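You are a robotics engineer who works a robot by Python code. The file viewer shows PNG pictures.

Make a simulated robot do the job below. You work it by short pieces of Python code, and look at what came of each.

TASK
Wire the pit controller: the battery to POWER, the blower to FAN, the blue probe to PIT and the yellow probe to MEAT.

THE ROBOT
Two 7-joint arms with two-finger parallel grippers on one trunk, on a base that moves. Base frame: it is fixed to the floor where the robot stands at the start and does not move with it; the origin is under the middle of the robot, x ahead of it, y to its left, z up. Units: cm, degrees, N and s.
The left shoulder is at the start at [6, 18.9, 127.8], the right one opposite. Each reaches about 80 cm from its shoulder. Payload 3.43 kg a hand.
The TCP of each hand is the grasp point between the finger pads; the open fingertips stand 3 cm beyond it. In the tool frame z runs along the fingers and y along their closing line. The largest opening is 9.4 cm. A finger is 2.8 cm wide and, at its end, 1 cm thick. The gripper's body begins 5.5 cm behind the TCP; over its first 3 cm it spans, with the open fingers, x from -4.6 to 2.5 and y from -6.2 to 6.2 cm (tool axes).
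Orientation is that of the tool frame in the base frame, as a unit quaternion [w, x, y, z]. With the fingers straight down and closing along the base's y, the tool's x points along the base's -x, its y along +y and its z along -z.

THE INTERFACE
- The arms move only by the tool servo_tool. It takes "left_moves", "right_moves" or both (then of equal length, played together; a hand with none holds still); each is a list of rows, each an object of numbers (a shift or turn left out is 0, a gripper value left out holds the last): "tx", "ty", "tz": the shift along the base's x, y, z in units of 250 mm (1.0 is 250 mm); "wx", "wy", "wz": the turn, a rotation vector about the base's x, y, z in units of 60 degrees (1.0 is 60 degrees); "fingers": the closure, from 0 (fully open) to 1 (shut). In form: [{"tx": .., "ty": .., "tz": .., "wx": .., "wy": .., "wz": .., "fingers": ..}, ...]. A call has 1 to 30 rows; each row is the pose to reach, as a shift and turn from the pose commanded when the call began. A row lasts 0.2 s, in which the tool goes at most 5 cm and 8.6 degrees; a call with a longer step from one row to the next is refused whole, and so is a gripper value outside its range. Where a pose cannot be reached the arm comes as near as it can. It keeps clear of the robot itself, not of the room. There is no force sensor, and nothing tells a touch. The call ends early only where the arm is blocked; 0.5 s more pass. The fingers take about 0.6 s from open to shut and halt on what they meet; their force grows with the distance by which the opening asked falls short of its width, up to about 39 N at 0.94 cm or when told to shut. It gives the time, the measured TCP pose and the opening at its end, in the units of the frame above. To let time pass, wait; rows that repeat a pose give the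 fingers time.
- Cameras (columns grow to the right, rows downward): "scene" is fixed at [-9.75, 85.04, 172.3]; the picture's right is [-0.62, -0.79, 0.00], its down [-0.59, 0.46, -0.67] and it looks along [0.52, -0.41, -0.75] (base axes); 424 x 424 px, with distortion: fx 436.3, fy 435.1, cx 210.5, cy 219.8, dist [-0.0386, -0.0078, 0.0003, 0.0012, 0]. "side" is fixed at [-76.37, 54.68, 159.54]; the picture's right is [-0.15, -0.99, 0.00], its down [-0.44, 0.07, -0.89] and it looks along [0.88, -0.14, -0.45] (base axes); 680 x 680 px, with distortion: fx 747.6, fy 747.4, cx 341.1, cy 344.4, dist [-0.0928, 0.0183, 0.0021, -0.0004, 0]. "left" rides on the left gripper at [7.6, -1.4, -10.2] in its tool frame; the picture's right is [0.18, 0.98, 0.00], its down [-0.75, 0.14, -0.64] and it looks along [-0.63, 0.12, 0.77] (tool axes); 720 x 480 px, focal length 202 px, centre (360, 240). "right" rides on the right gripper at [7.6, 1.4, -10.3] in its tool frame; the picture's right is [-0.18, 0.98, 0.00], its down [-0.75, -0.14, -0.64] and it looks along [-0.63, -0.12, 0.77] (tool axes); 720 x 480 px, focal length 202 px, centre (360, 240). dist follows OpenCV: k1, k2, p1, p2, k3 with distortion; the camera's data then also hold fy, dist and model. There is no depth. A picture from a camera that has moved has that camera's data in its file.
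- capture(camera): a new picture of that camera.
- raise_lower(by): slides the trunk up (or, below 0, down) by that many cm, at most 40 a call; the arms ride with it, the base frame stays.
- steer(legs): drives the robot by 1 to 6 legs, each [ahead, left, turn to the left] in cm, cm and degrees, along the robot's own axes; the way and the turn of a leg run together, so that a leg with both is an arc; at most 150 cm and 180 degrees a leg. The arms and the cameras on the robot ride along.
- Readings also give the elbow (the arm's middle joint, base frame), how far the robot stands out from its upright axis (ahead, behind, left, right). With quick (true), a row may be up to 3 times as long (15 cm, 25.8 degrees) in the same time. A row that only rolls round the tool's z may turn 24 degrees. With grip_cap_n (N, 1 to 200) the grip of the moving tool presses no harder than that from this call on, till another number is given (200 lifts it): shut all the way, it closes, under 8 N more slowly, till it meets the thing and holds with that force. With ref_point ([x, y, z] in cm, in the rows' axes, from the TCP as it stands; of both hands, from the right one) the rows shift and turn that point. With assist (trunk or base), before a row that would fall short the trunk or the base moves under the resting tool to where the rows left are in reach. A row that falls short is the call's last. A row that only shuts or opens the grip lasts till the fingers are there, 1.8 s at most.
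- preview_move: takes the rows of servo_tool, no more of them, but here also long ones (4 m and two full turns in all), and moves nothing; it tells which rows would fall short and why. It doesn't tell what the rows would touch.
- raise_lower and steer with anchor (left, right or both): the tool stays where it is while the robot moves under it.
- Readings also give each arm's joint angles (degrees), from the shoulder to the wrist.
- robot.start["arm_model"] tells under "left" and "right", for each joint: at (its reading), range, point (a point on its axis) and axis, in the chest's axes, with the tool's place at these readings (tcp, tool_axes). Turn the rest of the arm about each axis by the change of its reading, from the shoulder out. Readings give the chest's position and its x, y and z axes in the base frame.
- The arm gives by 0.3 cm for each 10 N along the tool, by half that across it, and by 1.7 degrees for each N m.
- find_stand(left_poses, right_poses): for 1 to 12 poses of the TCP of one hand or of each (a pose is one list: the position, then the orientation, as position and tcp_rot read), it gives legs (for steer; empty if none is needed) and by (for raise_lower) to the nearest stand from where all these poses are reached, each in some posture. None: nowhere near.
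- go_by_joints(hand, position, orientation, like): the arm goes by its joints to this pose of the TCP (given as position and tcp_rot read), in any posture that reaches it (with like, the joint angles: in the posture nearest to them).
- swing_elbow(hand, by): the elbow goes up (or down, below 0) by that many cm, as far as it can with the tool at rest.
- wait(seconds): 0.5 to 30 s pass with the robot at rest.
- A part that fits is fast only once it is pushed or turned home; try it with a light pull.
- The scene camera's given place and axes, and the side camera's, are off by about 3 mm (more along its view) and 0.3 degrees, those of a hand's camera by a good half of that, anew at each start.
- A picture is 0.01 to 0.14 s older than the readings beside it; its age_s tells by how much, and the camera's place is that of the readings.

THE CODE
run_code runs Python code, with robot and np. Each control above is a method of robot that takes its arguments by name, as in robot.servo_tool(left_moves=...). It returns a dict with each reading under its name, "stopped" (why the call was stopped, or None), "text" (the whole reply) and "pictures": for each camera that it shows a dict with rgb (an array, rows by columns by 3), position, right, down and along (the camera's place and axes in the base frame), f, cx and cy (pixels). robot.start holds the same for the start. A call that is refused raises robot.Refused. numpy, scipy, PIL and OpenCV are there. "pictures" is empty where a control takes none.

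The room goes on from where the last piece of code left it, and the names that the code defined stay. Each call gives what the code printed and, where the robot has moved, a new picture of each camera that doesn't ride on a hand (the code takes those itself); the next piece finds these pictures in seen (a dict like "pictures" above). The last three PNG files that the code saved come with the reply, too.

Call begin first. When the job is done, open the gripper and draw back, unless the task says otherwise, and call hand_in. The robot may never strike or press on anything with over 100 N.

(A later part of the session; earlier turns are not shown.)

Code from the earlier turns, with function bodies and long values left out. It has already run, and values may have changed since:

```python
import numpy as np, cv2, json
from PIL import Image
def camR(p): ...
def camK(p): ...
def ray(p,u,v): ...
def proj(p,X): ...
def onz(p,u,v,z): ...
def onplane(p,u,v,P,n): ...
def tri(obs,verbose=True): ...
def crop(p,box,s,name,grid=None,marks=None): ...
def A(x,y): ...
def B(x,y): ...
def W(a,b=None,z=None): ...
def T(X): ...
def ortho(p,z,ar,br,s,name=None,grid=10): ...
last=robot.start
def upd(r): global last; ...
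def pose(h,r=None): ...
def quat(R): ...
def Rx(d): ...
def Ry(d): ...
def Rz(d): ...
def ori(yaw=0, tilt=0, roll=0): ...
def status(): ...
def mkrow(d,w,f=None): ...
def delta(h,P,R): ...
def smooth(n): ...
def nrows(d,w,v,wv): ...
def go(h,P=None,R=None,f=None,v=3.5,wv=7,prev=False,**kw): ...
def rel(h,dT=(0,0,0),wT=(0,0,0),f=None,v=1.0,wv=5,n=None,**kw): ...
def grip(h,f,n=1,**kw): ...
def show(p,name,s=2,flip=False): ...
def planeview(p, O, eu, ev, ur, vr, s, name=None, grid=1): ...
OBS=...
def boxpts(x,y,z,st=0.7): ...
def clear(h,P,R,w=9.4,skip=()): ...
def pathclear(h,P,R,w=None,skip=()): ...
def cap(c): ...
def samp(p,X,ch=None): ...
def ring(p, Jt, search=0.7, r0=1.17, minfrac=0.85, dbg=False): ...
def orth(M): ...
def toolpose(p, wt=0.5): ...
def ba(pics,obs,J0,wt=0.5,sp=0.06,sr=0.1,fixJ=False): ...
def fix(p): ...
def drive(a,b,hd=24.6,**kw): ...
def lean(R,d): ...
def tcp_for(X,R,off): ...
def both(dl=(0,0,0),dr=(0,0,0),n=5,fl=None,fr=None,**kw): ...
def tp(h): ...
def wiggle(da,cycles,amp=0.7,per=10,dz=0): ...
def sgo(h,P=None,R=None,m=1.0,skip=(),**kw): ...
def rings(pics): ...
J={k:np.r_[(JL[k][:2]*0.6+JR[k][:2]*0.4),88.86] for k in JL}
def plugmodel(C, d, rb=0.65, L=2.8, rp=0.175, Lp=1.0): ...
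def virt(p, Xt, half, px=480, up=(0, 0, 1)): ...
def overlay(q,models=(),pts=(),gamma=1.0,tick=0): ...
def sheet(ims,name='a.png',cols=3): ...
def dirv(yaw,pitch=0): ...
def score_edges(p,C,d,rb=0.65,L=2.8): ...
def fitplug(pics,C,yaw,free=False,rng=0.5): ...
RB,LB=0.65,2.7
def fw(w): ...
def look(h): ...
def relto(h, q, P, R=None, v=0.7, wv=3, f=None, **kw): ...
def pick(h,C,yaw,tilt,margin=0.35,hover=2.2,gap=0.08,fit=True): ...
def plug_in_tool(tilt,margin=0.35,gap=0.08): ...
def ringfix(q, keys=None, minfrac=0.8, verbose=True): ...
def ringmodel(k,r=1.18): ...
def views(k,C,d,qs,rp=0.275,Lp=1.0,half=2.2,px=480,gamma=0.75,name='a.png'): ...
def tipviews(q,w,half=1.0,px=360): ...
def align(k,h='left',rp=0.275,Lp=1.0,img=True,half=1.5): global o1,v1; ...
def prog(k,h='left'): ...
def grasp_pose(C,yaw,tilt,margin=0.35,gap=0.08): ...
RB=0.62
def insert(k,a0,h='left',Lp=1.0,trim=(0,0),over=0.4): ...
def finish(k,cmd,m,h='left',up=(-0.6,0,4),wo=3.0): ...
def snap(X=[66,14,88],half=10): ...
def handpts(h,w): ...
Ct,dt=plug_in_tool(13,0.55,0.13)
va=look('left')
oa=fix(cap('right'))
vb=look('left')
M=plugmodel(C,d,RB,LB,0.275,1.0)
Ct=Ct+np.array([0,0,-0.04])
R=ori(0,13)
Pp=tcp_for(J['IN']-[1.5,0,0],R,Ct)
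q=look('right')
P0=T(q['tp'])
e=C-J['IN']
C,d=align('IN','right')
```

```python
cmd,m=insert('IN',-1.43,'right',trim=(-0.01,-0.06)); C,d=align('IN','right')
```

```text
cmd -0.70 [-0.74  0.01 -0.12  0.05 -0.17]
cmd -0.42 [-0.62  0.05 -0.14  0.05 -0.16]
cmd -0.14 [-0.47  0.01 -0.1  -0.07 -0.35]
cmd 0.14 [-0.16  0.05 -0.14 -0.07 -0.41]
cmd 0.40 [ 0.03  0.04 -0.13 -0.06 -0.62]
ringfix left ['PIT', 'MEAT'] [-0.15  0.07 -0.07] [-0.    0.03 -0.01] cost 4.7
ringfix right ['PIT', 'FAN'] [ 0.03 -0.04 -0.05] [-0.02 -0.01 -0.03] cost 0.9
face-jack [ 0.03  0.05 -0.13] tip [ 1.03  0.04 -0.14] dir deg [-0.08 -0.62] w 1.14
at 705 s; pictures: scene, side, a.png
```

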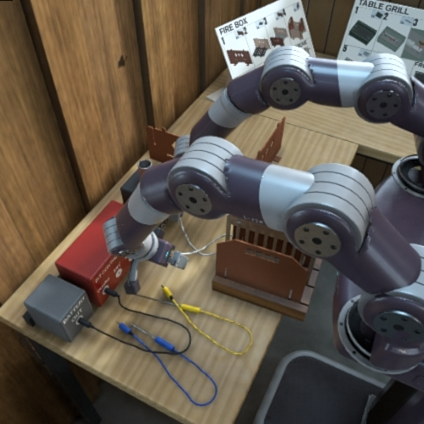

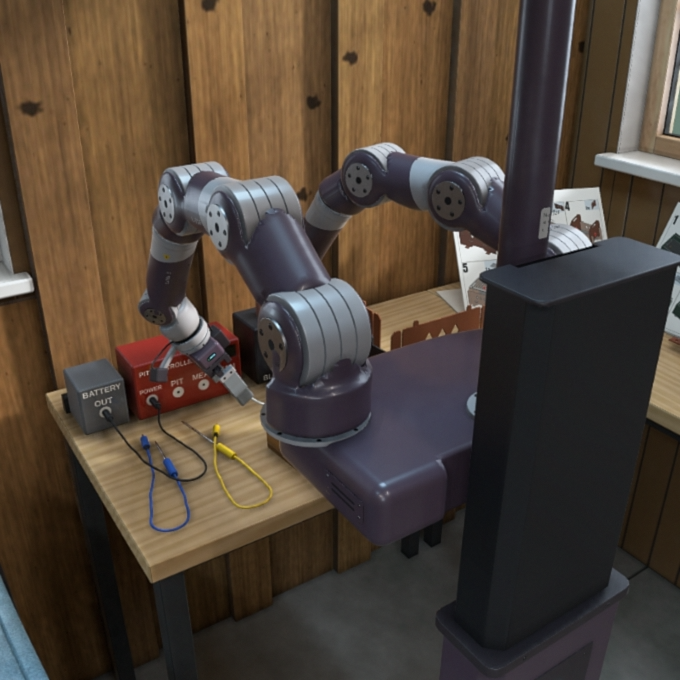

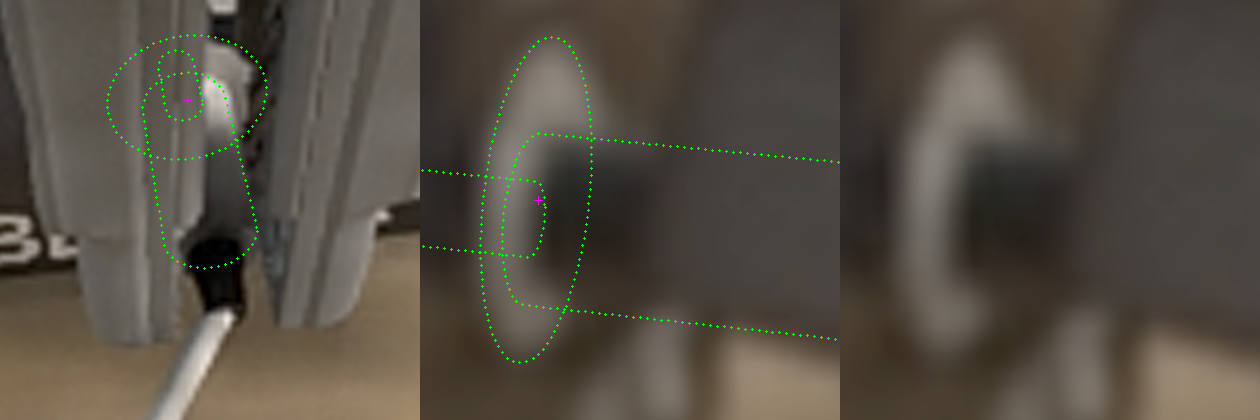

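```python
for i in range(2):
    rel('right',(0.09,0,0),n=3); cmd+=0.09; m=prog('IN','right'); print(cmd,m)
finish('IN',cmd,m,'right',up=(0,0,4))
```

```text
0.49 [ 0.04  0.01 -0.07 -0.05 -0.65]
0.58 [ 0.19 -0.05 -0.08  0.01 -0.64]
push [ 0.2  -0.05 -0.08  0.01 -0.53]
light pull [ 0.17 -0.07 -0.06 -0.17  0.04]
push again [ 0.2  -0.04 -0.08 -0.08 -0.43]
at 716 s; pictures: scene, side, a.png
```

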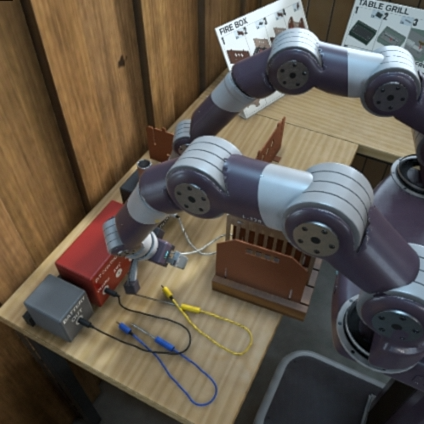

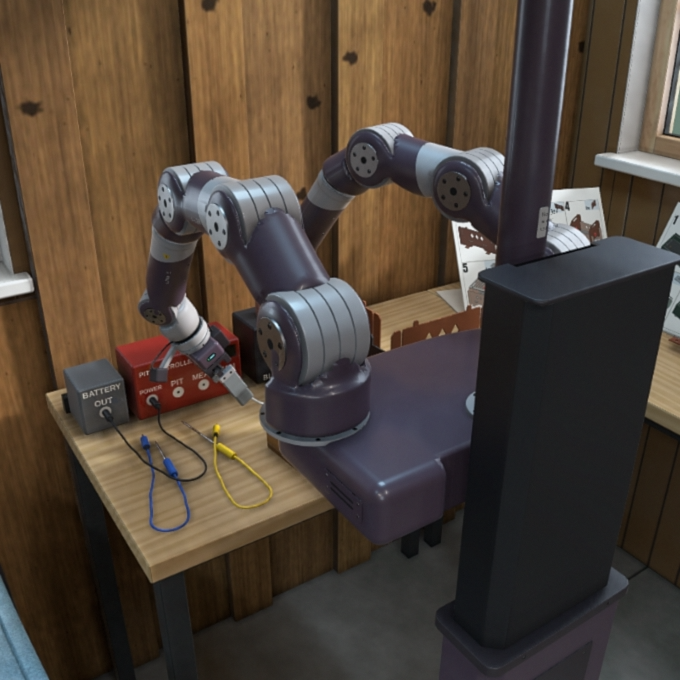

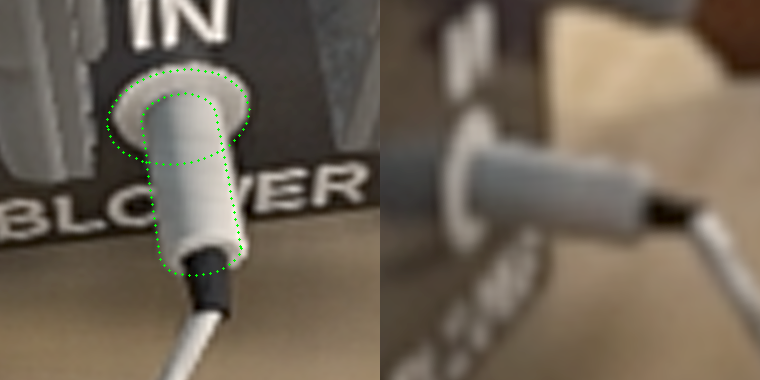

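```python
sgo('left',[63,38,104],ori(-88,22),m=0.6)
rel('right',(0,0,8),v=1.5); sgo('right',[64,6,112],ori(10,10),f=0,m=0.6)
sgo('left',[64,46,104],ori(-20,5)); sgo('left',[66,48,100],ori(0,0)); q=ringfix(look('left')); status()
a=ortho(q,85.65,(52,73),(32,58),24,None,2); Image.fromarray(a).save('a.png')
```

```text
ringfix left [] [0. 0. 0.] [0. 0. 0.] cost 0.0
left T [65.77 48.09 99.98] z [ 0. -0. -1.] y [ 0.01  1.   -0.  ] w 9.39 j [6.2, 46.7, 18.2, 72.6, 0.2, 42.3, -6.5]
right T [ 64.12   6.17 112.01] z [ 0.17  0.03 -0.98] y [-0.17  0.98  0.  ] w 9.4 j [-0.5, 26.5, 15.0, 89.8, 2.8, 38.8, -11.5]
base [11.65 24.11] 24.5 chest z 123.6 clock 725.7 02:00
at 726 s; pictures: scene, side, a.png
```

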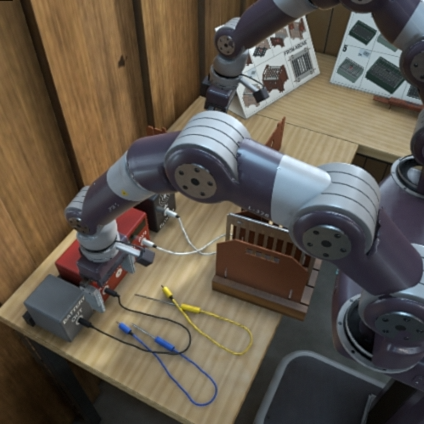

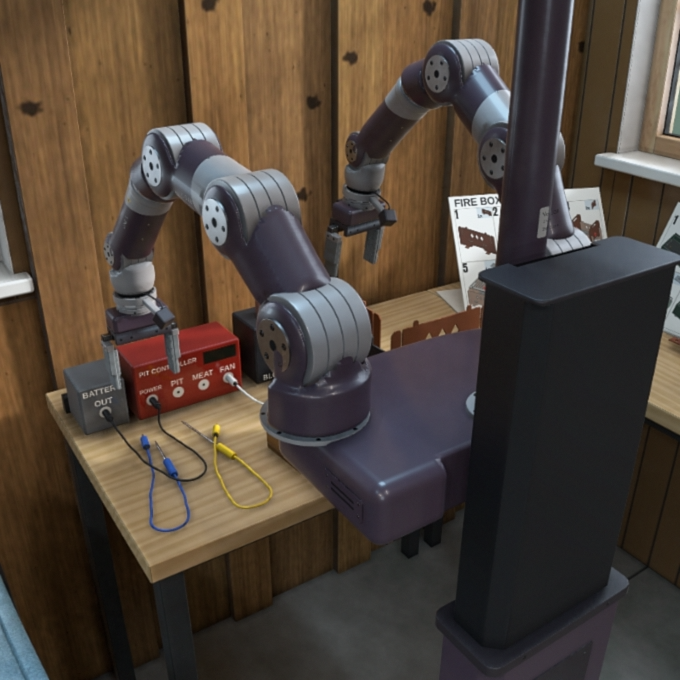

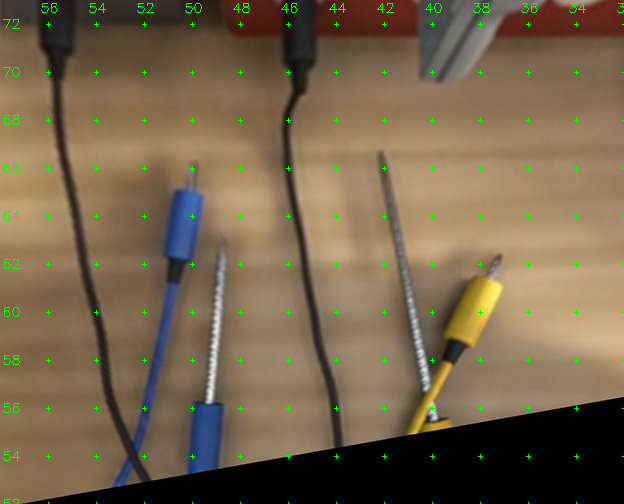

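```python
RB=0.64
x=fitplug([q],[64.9,50.2,85.65],-6,rng=0.25); print(x); Cb=np.array([x[0],x[1],85.65]); yb=x[2]
P,R=grasp_pose(Cb,yb,10,margin=-1.45); sgo('left',P+[0,0,6],R,f=fw(2.6),v=2)
q,q1,Cb,yb=pick('left',Cb,yb,10,margin=-1.45,gap=0.1)
grip('left',1,grip_cap_n=200); print(last['left_width'])
rel('left',(0,0,0.15),n=2); rel('left',dirv(yb)*2.0,v=0.3); rel('left',(0,0,-0.15),n=2); grip('left',fw(2.6),n=4); rel('left',(-1.8,0.2,2.4),v=0.6)
q=look('left'); Cb=Cb+dirv(yb)*2; x=fitplug([q],Cb,yb,rng=0.3); print(x)
sheet([overlay(virt(q1,Cb-[2,0,0],4,400),gamma=0.8),overlay(virt(q,Cb-[2,0,0],4,400),plugmodel([x[0],x[1],85.65],dirv(x[2]),RB,LB,0.175,1.25),gamma=0.8)])
```

```text
[ 64.95  50.12 -10.54]
fit [ 64.83  50.12 -10.62]
at [0.1  0.05 0.  ] [10.5, 54.3, 28.3, 71.9, 13.7, 16.4, -33.7]
1.16
[ 66.71  49.69 -12.74]
at 738 s; pictures: scene, side, a.png
```

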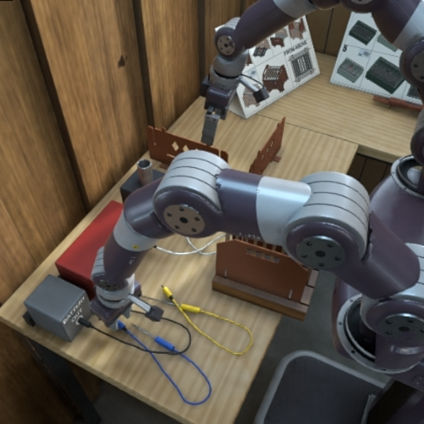

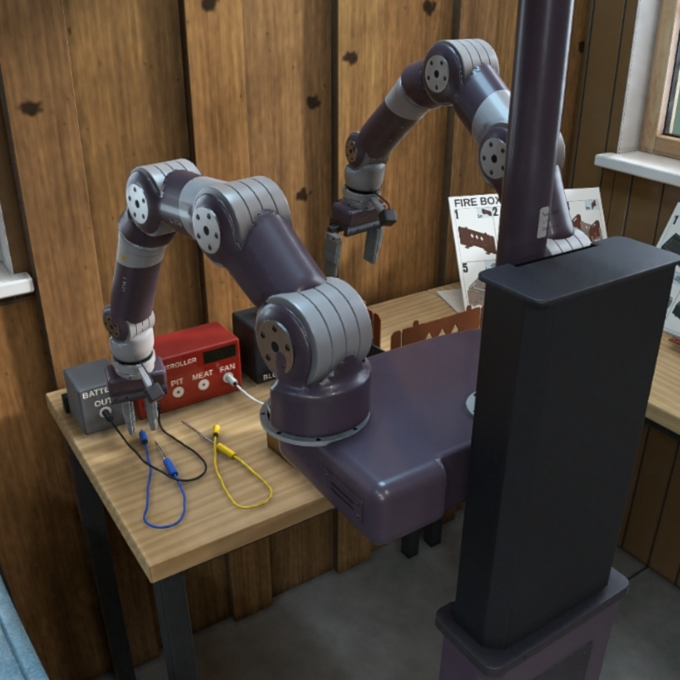

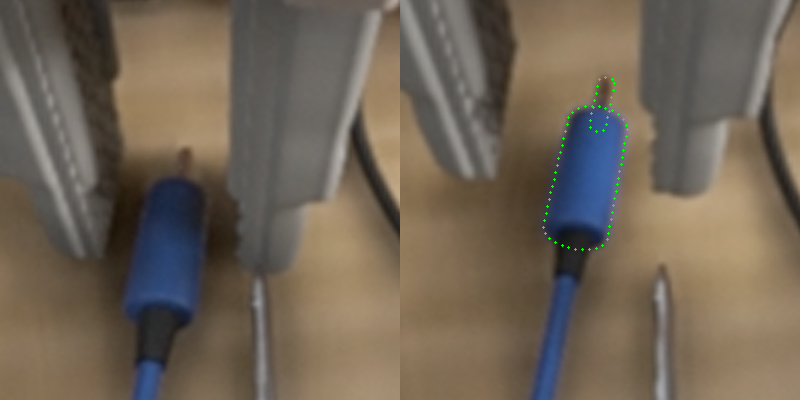

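```python
Cb=np.array([x[0],x[1],85.65]); yb=x[2]
q,q1,Cb,yb=pick('left',Cb,yb,10,margin=0.45)
grip('left',1); q2=look('left'); print(last['left_width'])
Ct=(q2['tR'].T@(W(Cb)-q2['tp'])+q1['tR'].T@(W(Cb)-q1['tp'])+plug_in_tool(10,0.45)[0])/3; Ct[1]=0.1; dt=plug_in_tool(10)[1]; print(Ct)
rel('left',(0,0,5.3),v=0.8)
R=ori(0.2,10); Pp=tcp_for(J['PIT']-[2.1,0,0],R,Ct); print(clear('left',Pp+[2.1,0,0],R,1.2))
sgo('left',Pp+[-1.8,0,2],R,v=0.9); sgo('left',Pp,R,v=0.6,m=0.5)
sgo('right',[63,18,110],ori(70,20)); sgo('right',[63.8,25,102],ori(88,26),v=2,m=0.7); sgo('right',[64,26.5,94.5],ori(88,28),v=1.5,m=0.7)
C,d=align('PIT',rp=0.175,Lp=1.25,half=1.8)
```

```text
fit [ 66.63  49.73 -12.47]
at [-0.03  0.08  0.11] [10.8, 53.8, 28.9, 71.8, 14.7, 16.5, -36.9]
1.15
[-1.86  0.1   3.08]
[(0.37, 'finger', 'ctl'), (1.06, 'body', 'ctl'), (3.37, 'finger', 'table')]
ringfix right ['PIT', 'MEAT'] [ 0.02 -0.01  0.01] [ 0.01  0.   -0.02] cost 0.4
ringfix left ['MEAT'] [-0.04 -0.02 -0.04] [ 0.    0.01 -0.01] cost 0.5
face-jack [-2.16 -0.07  0.16] tip [-0.91 -0.06  0.17] dir deg [0.27 0.12] w 1.15
at 756 s; pictures: scene, side, a.png
```

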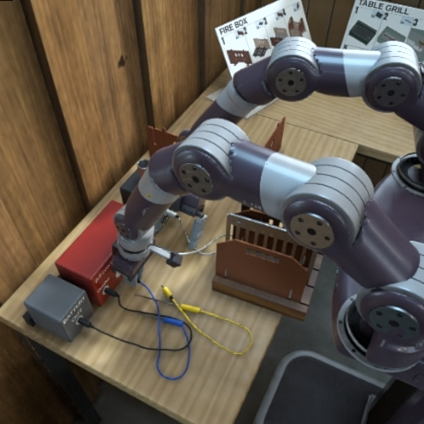

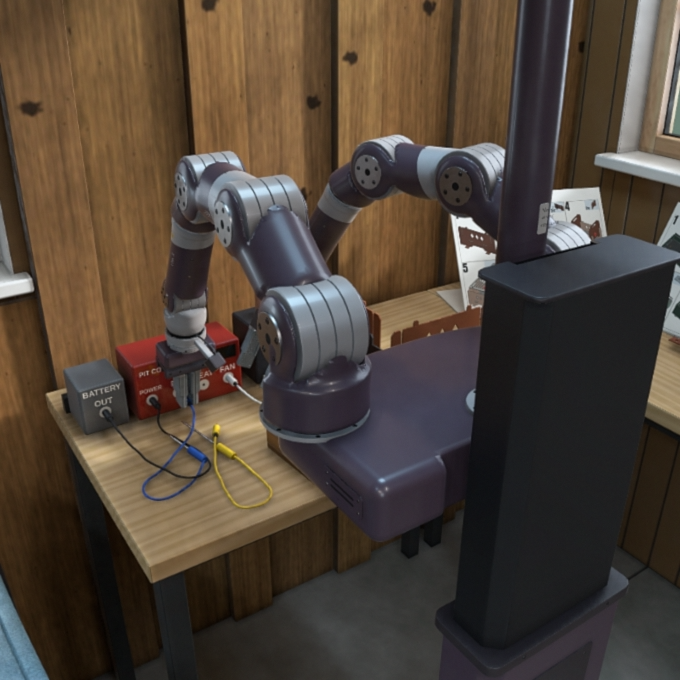

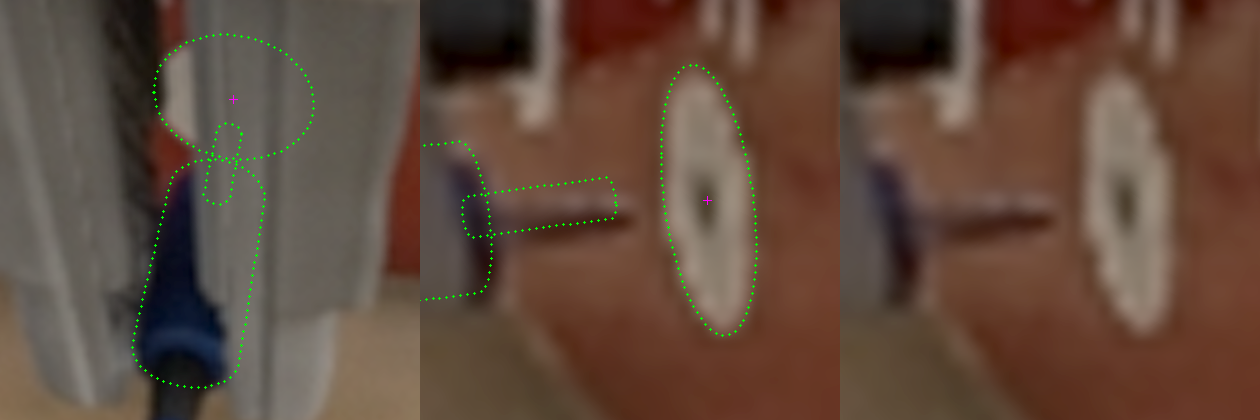

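```python
Ct=Ct+np.array([0.015,0,0.085]); dt=np.array([-np.cos(np.radians(11.3)),0,np.sin(np.radians(11.3))])
rel('left',(0.45,0.06,-0.04),(0,-1.0,0),n=4); C,d=align('PIT',rp=0.175,Lp=1.4,half=1.5)
```

```text
ringfix right ['PIT', 'MEAT'] [ 0.02 -0.01  0.01] [ 0.02  0.   -0.02] cost 0.5
ringfix left ['MEAT'] [0. 0. 0.] [ 0. -0.  0.] cost 0.0
face-jack [-1.64 -0.01  0.01] tip [-0.24  0.    0.  ] dir deg [ 0.31 -0.27] w 1.15
at 757 s; pictures: scene, side, a.png
```

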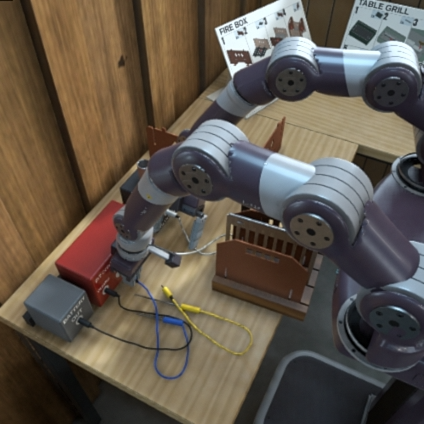

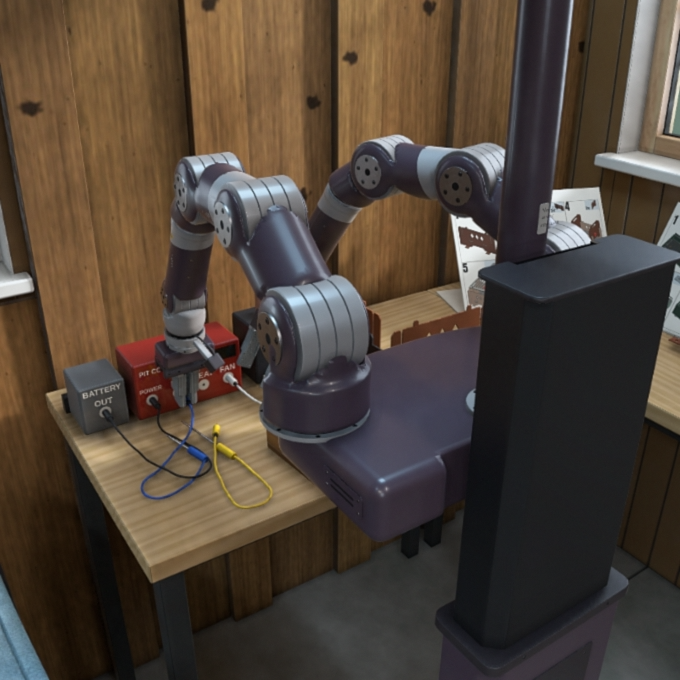

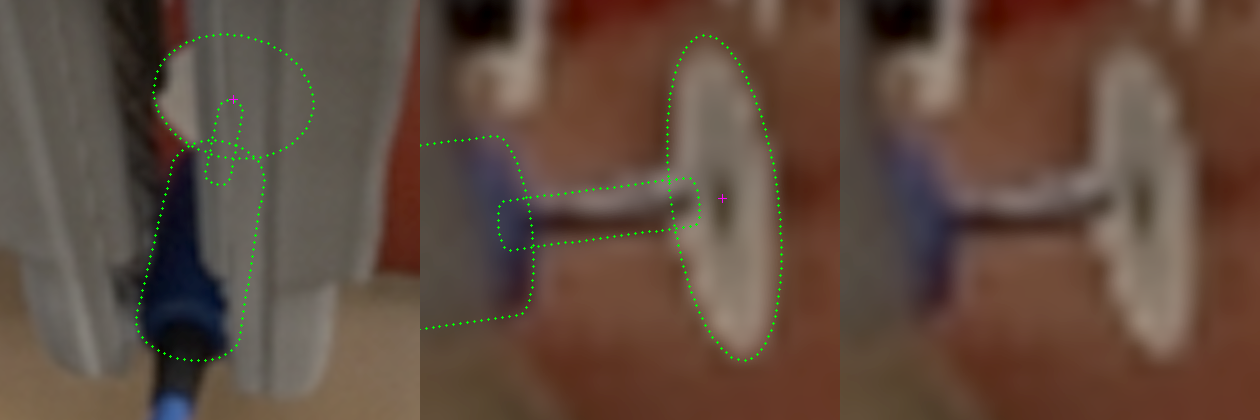

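```python
cmd,m=insert('PIT',-1.64,'left',Lp=1.4,trim=(-0.02,-0.02)); C,d=align('PIT',rp=0.175,Lp=1.4)
```

```text
cmd -1.10 [-1.06 -0.04 -0.05  0.32 -0.08]
cmd -0.82 [-0.96 -0.03 -0.02  0.26 -0.18]
cmd -0.54 [-0.7  -0.02  0.    0.29 -0.26]
cmd -0.26 [-0.54 -0.02 -0.    0.23 -0.53]
cmd 0.02 [-0.29 -0.02  0.01  0.3  -0.46]
cmd 0.30 [-0.03 -0.02  0.01  0.25 -0.41]
cmd 0.40 [-0.   -0.02  0.    0.19 -0.66]
ringfix right ['MEAT'] [ 0.   -0.01 -0.02] [-0.01  0.   -0.  ] cost 0.1
ringfix left ['MEAT'] [-0.02 -0.03 -0.01] [-0.  0. -0.] cost 0.2
face-jack [-0.   -0.02  0.  ] tip [ 1.4  -0.02 -0.01] dir deg [ 0.19 -0.66] w 1.15
at 770 s; pictures: scene, side, a.png
```

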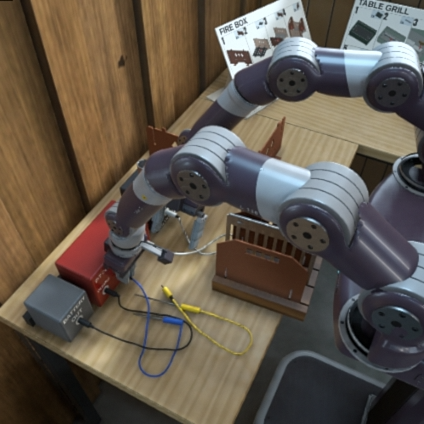

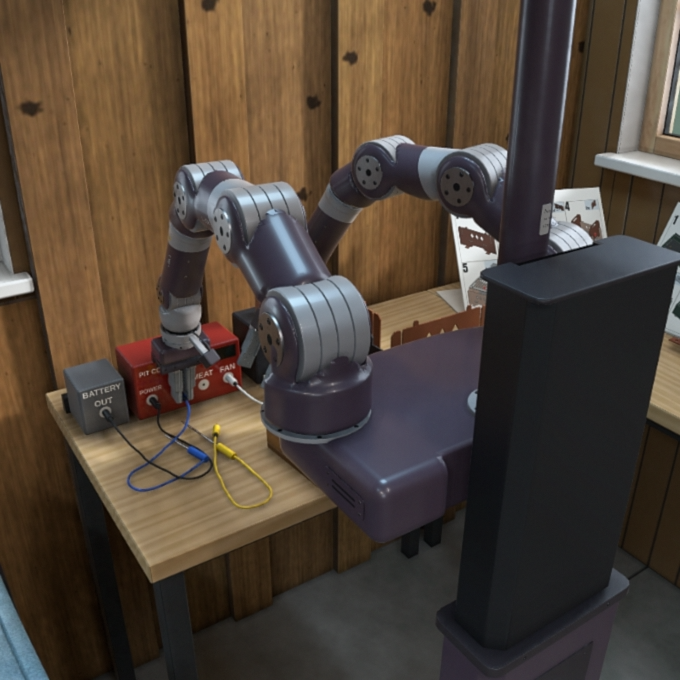

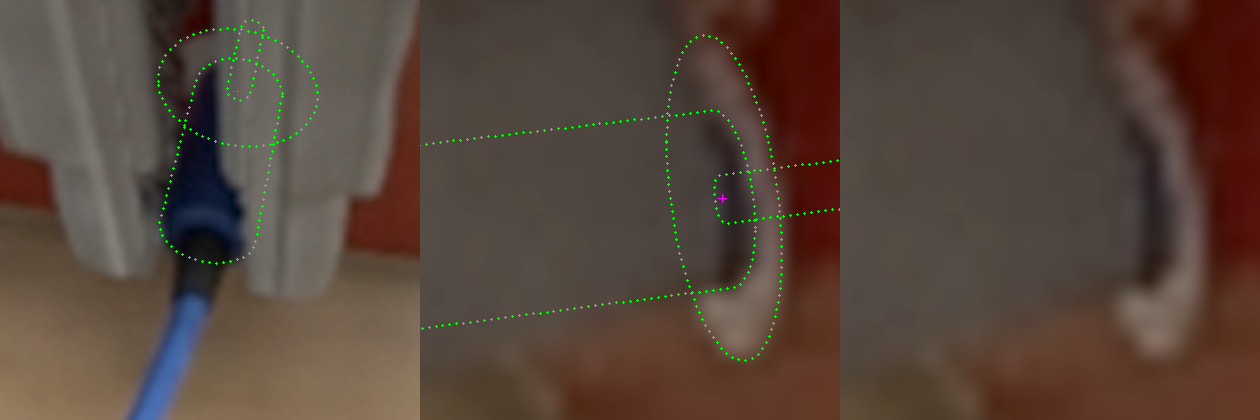

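```python
for i in range(2):
    rel('left',(0.09,0,0),n=3); cmd+=0.09; m=prog('PIT'); print(cmd,m)
finish('PIT',cmd,m,'left',wo=2.6)
```

```text
0.49 [-0.05 -0.01  0.05  0.28 -0.77]
0.58 [-0.01 -0.02  0.01  0.28 -1.07]
push [-0.04 -0.01  0.06  0.2  -1.09]
light pull [-0.04 -0.01  0.04  0.22 -0.14]
push again [-0.02 -0.02  0.01  0.21 -0.31]
at 781 s; pictures: scene, side, a.png
```

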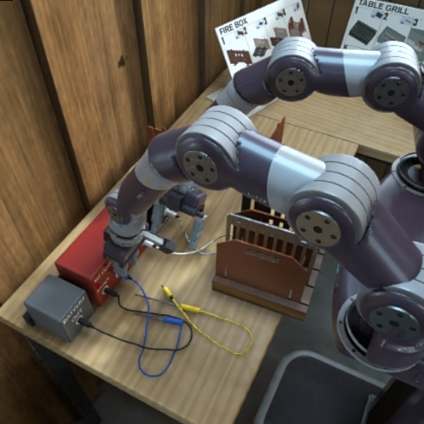

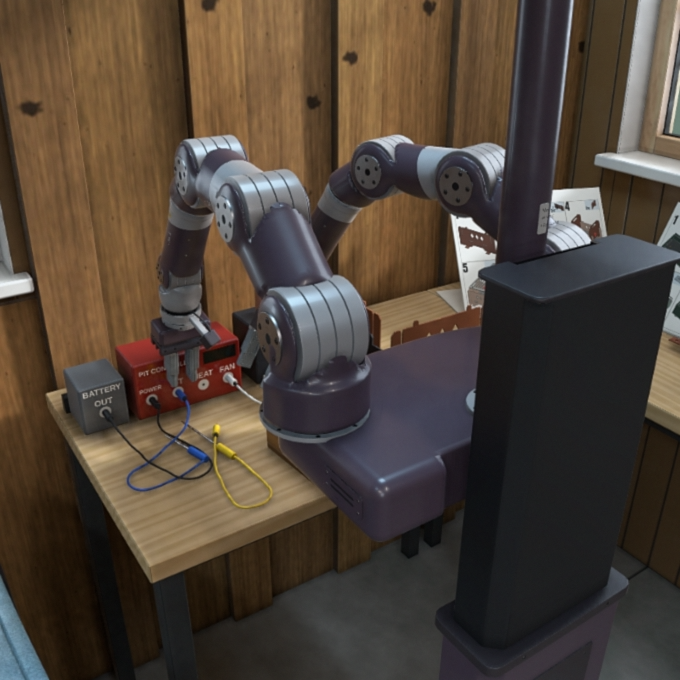

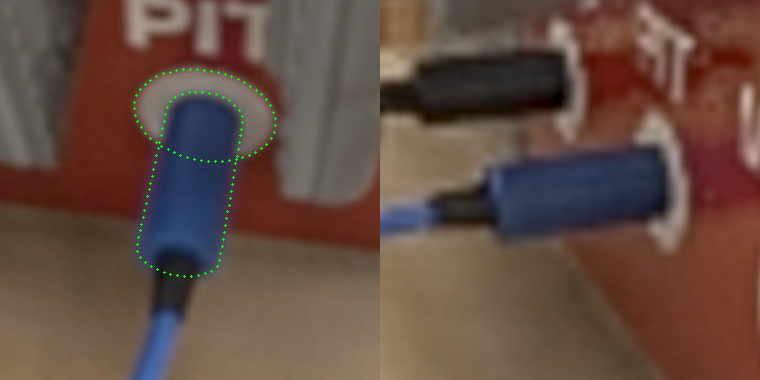

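```python
sgo('right',[63.5,22,103],ori(88,24),m=0.6); sgo('right',[63.8,16,108],ori(88,22),m=0.6)
Cy=np.array([61.1,37.6,85.65]); yy=-30
P,R=grasp_pose(Cy,yy,10,margin=-1.3); sgo('left',[65,40,100],ori(-15,10),m=0.6); sgo('left',P+[0,0,9],R); sgo('left',P+[0,0,4],R,v=1.2); q=look('left')
x=fitplug([q],Cy,yy,rng=0.25); print(x)
a=ortho(q,85.65,(53,70),(30,47),24.7,None,1)[:420,:420]; v=fix(cap('right'))
sheet([a,overlay(virt(v,Cy-[1,0,0],4,a.shape[0]),plugmodel([x[0],x[1],85.65],dirv(x[2]),RB,LB,0.175,1.4),gamma=0.8)])
```

```text
[ 61.28  37.65 -29.36]
at 787 s; pictures: scene, side, a.png
```

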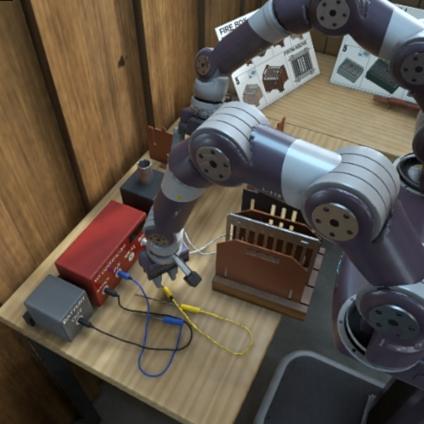

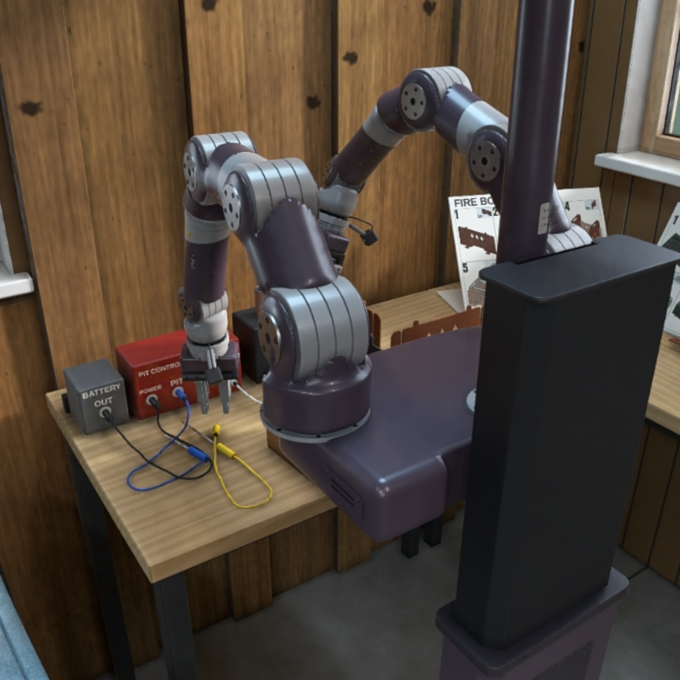

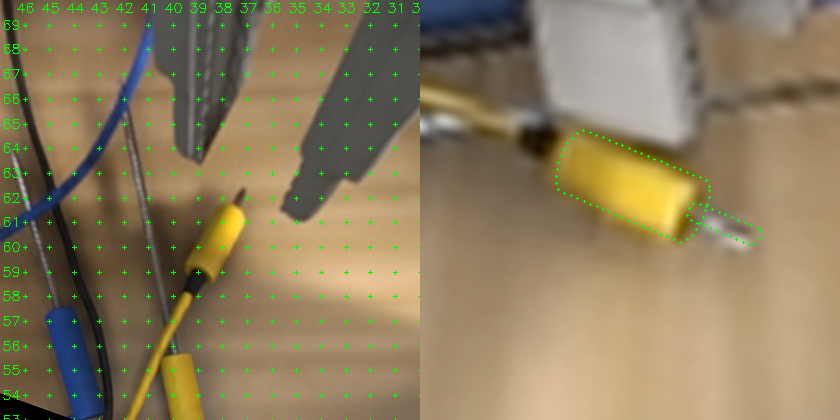

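```python
Cy=np.array([x[0],x[1],85.65]); yy=x[2]; grip('left',fw(2.3),n=5)
q,q1,Cy,yy=pick('left',Cy,yy,10,margin=-1.3,gap=0.1)
grip('left',1); print(last['left_width'])
rel('left',(0,0,0.15),n=2); rel('left',dirv(yy)*3.2,(0,0,8),v=0.3); rel('left',(0,0,-0.15),n=2); grip('left',fw(2.5),n=4); rel('left',(-1.7,0.7,2.4),v=0.6)
q=look('left'); Cy=Cy+dirv(yy)*3.2; x=fitplug([q],Cy,yy+8,rng=0.4); print(x)
a=ortho(q,85.65,(53,70),(30,47),24.7,None,1)[:420,:420]
sheet([a,overlay(virt(q,Cy-[2,0,0],4,a.shape[0]),plugmodel([x[0],x[1],85.65],dirv(x[2]),RB,LB,0.175,1.4),gamma=0.8)])
```

```text
fit [ 61.23  37.68 -28.65]
at [-0.01 -0.01  0.07] [-4.7, 47.9, 35.3, 78.1, 22.6, 10.2, -45.6]
1.14
[ 64.03  36.33 -23.33]
at 800 s; pictures: scene, side, a.png
```

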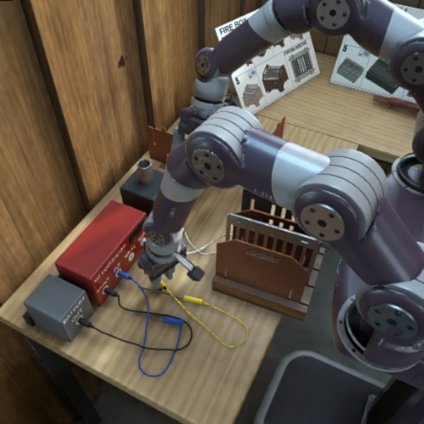

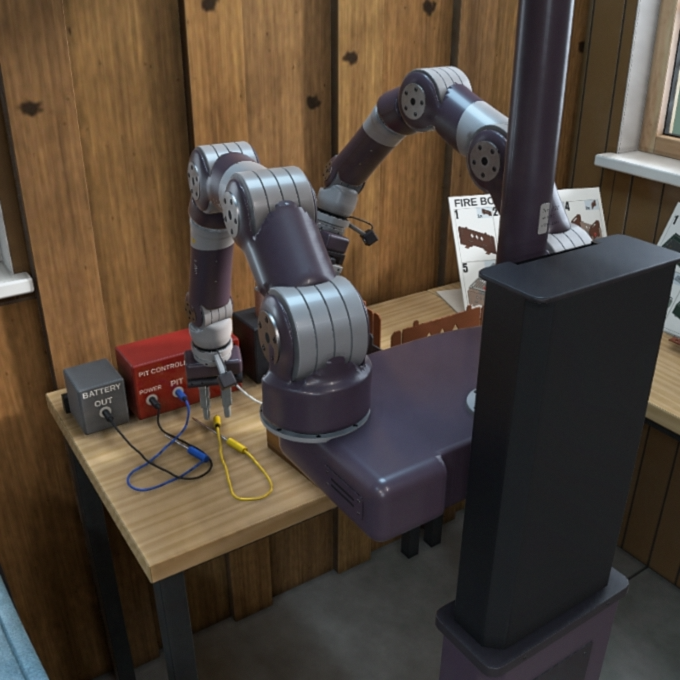

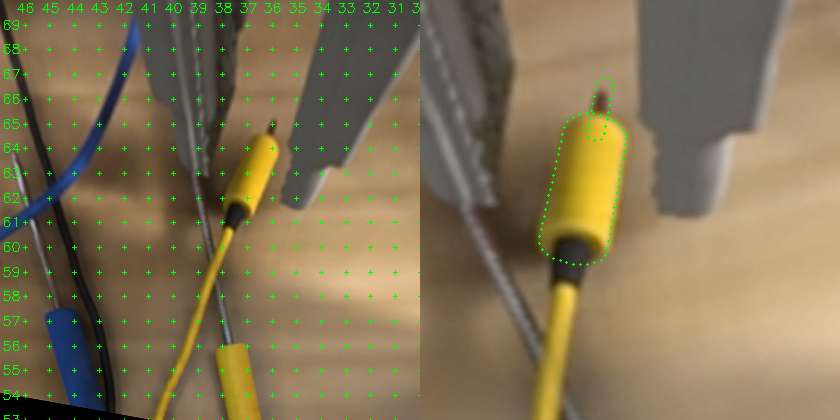

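```python
status()
import inspect
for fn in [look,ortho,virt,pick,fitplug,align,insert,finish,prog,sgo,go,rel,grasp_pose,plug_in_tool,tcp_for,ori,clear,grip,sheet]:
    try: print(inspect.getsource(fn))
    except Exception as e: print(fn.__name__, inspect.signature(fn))
print(x, Ct, dt)
print(OBS)
```

```text
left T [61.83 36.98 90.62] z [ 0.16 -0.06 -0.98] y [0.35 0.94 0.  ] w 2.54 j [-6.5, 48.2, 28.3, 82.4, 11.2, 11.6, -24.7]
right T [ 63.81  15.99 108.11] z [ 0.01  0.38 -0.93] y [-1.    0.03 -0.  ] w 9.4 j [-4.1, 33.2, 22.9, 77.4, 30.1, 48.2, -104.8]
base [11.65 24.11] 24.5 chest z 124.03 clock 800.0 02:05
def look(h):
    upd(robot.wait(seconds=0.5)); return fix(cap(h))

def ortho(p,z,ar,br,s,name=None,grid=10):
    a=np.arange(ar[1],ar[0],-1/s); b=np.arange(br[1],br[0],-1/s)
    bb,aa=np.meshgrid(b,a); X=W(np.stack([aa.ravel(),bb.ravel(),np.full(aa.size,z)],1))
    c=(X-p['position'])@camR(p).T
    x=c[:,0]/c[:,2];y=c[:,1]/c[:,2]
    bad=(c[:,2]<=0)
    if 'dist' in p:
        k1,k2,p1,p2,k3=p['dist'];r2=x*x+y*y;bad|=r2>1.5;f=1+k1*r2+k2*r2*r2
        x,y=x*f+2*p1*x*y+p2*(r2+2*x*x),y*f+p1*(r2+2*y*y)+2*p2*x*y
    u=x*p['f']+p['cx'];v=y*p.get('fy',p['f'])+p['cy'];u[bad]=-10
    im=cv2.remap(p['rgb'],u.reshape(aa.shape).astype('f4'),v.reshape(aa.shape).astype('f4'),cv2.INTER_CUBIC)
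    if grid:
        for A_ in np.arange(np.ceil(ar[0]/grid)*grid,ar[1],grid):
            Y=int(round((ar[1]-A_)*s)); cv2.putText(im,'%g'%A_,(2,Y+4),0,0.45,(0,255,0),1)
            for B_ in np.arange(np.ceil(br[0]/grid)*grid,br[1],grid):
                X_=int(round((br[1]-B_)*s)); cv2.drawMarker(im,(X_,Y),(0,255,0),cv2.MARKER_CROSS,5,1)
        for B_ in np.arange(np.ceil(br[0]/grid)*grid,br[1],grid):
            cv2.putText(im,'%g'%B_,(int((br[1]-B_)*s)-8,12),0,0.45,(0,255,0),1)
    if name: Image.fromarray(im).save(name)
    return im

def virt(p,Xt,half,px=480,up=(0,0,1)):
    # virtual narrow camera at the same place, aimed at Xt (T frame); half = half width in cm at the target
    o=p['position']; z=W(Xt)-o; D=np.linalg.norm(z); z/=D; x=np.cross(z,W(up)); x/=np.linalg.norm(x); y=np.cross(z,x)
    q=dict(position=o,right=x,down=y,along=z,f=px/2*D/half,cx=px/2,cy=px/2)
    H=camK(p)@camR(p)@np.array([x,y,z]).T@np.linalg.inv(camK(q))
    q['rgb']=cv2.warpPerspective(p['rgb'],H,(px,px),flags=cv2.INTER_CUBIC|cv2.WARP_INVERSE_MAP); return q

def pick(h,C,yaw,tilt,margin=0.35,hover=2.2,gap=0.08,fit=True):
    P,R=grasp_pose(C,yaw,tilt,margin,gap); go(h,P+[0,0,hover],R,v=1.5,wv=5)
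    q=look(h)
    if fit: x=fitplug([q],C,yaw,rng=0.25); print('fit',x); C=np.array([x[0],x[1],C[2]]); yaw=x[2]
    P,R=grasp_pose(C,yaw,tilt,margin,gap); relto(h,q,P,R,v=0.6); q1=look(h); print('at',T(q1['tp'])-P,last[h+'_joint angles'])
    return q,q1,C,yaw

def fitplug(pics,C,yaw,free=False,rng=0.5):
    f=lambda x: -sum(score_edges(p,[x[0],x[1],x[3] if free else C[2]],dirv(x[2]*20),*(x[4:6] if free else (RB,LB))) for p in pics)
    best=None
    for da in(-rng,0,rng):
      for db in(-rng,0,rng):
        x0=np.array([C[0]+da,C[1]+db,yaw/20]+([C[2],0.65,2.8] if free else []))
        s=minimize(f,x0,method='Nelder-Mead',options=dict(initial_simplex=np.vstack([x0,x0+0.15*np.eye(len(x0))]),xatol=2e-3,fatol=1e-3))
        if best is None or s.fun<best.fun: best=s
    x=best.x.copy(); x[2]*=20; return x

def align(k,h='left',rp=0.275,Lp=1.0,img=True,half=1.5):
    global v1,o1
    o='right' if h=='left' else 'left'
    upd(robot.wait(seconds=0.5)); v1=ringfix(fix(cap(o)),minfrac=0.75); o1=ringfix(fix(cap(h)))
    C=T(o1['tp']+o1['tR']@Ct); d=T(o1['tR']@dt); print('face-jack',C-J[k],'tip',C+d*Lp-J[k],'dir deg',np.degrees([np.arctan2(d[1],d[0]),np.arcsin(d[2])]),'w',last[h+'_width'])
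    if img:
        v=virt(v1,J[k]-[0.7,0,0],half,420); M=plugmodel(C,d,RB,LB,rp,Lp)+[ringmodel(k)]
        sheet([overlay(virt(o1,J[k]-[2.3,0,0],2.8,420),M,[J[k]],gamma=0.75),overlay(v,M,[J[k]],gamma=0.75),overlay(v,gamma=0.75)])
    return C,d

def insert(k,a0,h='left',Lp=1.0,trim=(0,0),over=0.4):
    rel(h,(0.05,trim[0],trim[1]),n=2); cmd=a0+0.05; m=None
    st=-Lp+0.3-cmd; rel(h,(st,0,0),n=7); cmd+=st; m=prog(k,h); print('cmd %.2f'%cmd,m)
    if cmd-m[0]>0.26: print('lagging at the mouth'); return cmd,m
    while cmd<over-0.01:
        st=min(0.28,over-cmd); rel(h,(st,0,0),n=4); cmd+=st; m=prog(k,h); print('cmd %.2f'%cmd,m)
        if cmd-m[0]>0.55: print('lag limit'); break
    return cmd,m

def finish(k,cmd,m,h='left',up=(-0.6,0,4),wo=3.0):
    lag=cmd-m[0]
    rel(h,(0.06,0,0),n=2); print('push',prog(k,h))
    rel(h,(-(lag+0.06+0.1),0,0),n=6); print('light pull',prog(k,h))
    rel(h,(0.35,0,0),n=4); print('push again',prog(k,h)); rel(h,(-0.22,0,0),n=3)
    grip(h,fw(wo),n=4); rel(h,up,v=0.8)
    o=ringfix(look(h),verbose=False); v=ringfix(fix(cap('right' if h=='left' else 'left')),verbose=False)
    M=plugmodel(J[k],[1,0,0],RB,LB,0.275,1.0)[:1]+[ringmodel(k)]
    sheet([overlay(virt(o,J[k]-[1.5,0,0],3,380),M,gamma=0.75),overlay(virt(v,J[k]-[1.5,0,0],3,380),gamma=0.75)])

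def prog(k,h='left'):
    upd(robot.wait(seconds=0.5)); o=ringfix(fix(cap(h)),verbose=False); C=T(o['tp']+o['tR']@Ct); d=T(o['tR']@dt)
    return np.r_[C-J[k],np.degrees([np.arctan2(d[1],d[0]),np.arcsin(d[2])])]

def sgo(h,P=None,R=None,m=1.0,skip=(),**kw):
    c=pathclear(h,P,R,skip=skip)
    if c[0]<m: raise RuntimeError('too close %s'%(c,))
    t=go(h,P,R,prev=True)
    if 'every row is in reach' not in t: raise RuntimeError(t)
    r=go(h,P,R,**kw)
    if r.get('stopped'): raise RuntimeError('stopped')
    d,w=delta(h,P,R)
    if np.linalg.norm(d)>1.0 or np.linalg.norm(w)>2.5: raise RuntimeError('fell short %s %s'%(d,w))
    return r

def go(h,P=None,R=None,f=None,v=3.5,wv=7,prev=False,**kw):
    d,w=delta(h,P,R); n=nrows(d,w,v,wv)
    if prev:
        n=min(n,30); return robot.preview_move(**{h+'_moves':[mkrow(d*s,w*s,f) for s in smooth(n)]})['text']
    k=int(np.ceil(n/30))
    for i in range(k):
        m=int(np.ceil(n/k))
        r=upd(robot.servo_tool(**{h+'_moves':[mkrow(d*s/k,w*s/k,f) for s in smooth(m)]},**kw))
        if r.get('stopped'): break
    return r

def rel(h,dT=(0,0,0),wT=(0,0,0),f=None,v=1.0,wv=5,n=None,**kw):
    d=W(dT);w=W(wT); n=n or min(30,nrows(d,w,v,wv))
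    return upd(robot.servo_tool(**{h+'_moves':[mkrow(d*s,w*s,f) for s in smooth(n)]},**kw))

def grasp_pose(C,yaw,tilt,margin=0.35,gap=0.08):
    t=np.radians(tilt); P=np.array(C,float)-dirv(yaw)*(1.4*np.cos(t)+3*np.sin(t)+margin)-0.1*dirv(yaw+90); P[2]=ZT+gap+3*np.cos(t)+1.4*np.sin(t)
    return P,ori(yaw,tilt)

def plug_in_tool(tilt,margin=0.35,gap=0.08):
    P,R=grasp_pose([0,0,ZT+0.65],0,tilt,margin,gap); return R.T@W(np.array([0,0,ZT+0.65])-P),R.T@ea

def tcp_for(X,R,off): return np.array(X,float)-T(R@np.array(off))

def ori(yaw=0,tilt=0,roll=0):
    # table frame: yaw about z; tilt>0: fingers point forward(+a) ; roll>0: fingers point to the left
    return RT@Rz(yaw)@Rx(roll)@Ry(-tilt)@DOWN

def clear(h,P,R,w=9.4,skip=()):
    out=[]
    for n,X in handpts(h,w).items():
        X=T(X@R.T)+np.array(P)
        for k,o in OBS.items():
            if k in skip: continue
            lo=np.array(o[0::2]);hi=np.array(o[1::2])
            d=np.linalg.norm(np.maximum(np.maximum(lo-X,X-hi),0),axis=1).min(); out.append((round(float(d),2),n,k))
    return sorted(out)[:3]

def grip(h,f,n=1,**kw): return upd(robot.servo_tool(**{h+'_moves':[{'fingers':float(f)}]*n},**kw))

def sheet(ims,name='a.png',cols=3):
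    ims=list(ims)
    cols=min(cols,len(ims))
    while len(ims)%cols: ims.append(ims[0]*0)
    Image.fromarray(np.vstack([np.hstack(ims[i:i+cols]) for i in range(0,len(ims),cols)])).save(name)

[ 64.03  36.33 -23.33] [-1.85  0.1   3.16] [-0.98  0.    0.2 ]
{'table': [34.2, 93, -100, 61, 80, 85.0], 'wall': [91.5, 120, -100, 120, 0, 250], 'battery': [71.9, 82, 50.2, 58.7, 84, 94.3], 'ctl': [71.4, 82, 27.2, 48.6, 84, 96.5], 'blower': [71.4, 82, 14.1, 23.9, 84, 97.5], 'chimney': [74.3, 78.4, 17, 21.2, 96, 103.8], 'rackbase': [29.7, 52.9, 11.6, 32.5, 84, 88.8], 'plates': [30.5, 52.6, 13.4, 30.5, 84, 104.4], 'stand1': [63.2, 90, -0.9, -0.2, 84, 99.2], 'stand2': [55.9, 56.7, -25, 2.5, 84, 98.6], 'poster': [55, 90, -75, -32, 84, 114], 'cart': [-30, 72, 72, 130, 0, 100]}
at 800 s; pictures: none, as the robot has not moved
```

```python
q=look('left'); r=fix(cap('right')); s=cap('scene')
i1=ortho(q,85.5,(48,74),(26,52),26,grid=2)
i2=ortho(r,85.5,(48,74),(26,52),26,grid=2)
sheet([i1,i2],'a.png')
Image.fromarray(q['rgb']).resize((1440,960),Image.BICUBIC).save('b.png')
ortho(s,85.5,(25,85),(0,65),12,'c.png',grid=5)
print(RB,LB)
```

```text
0.64 2.7
at 800 s; pictures: scene, side, a.png, b.png, c.png
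```

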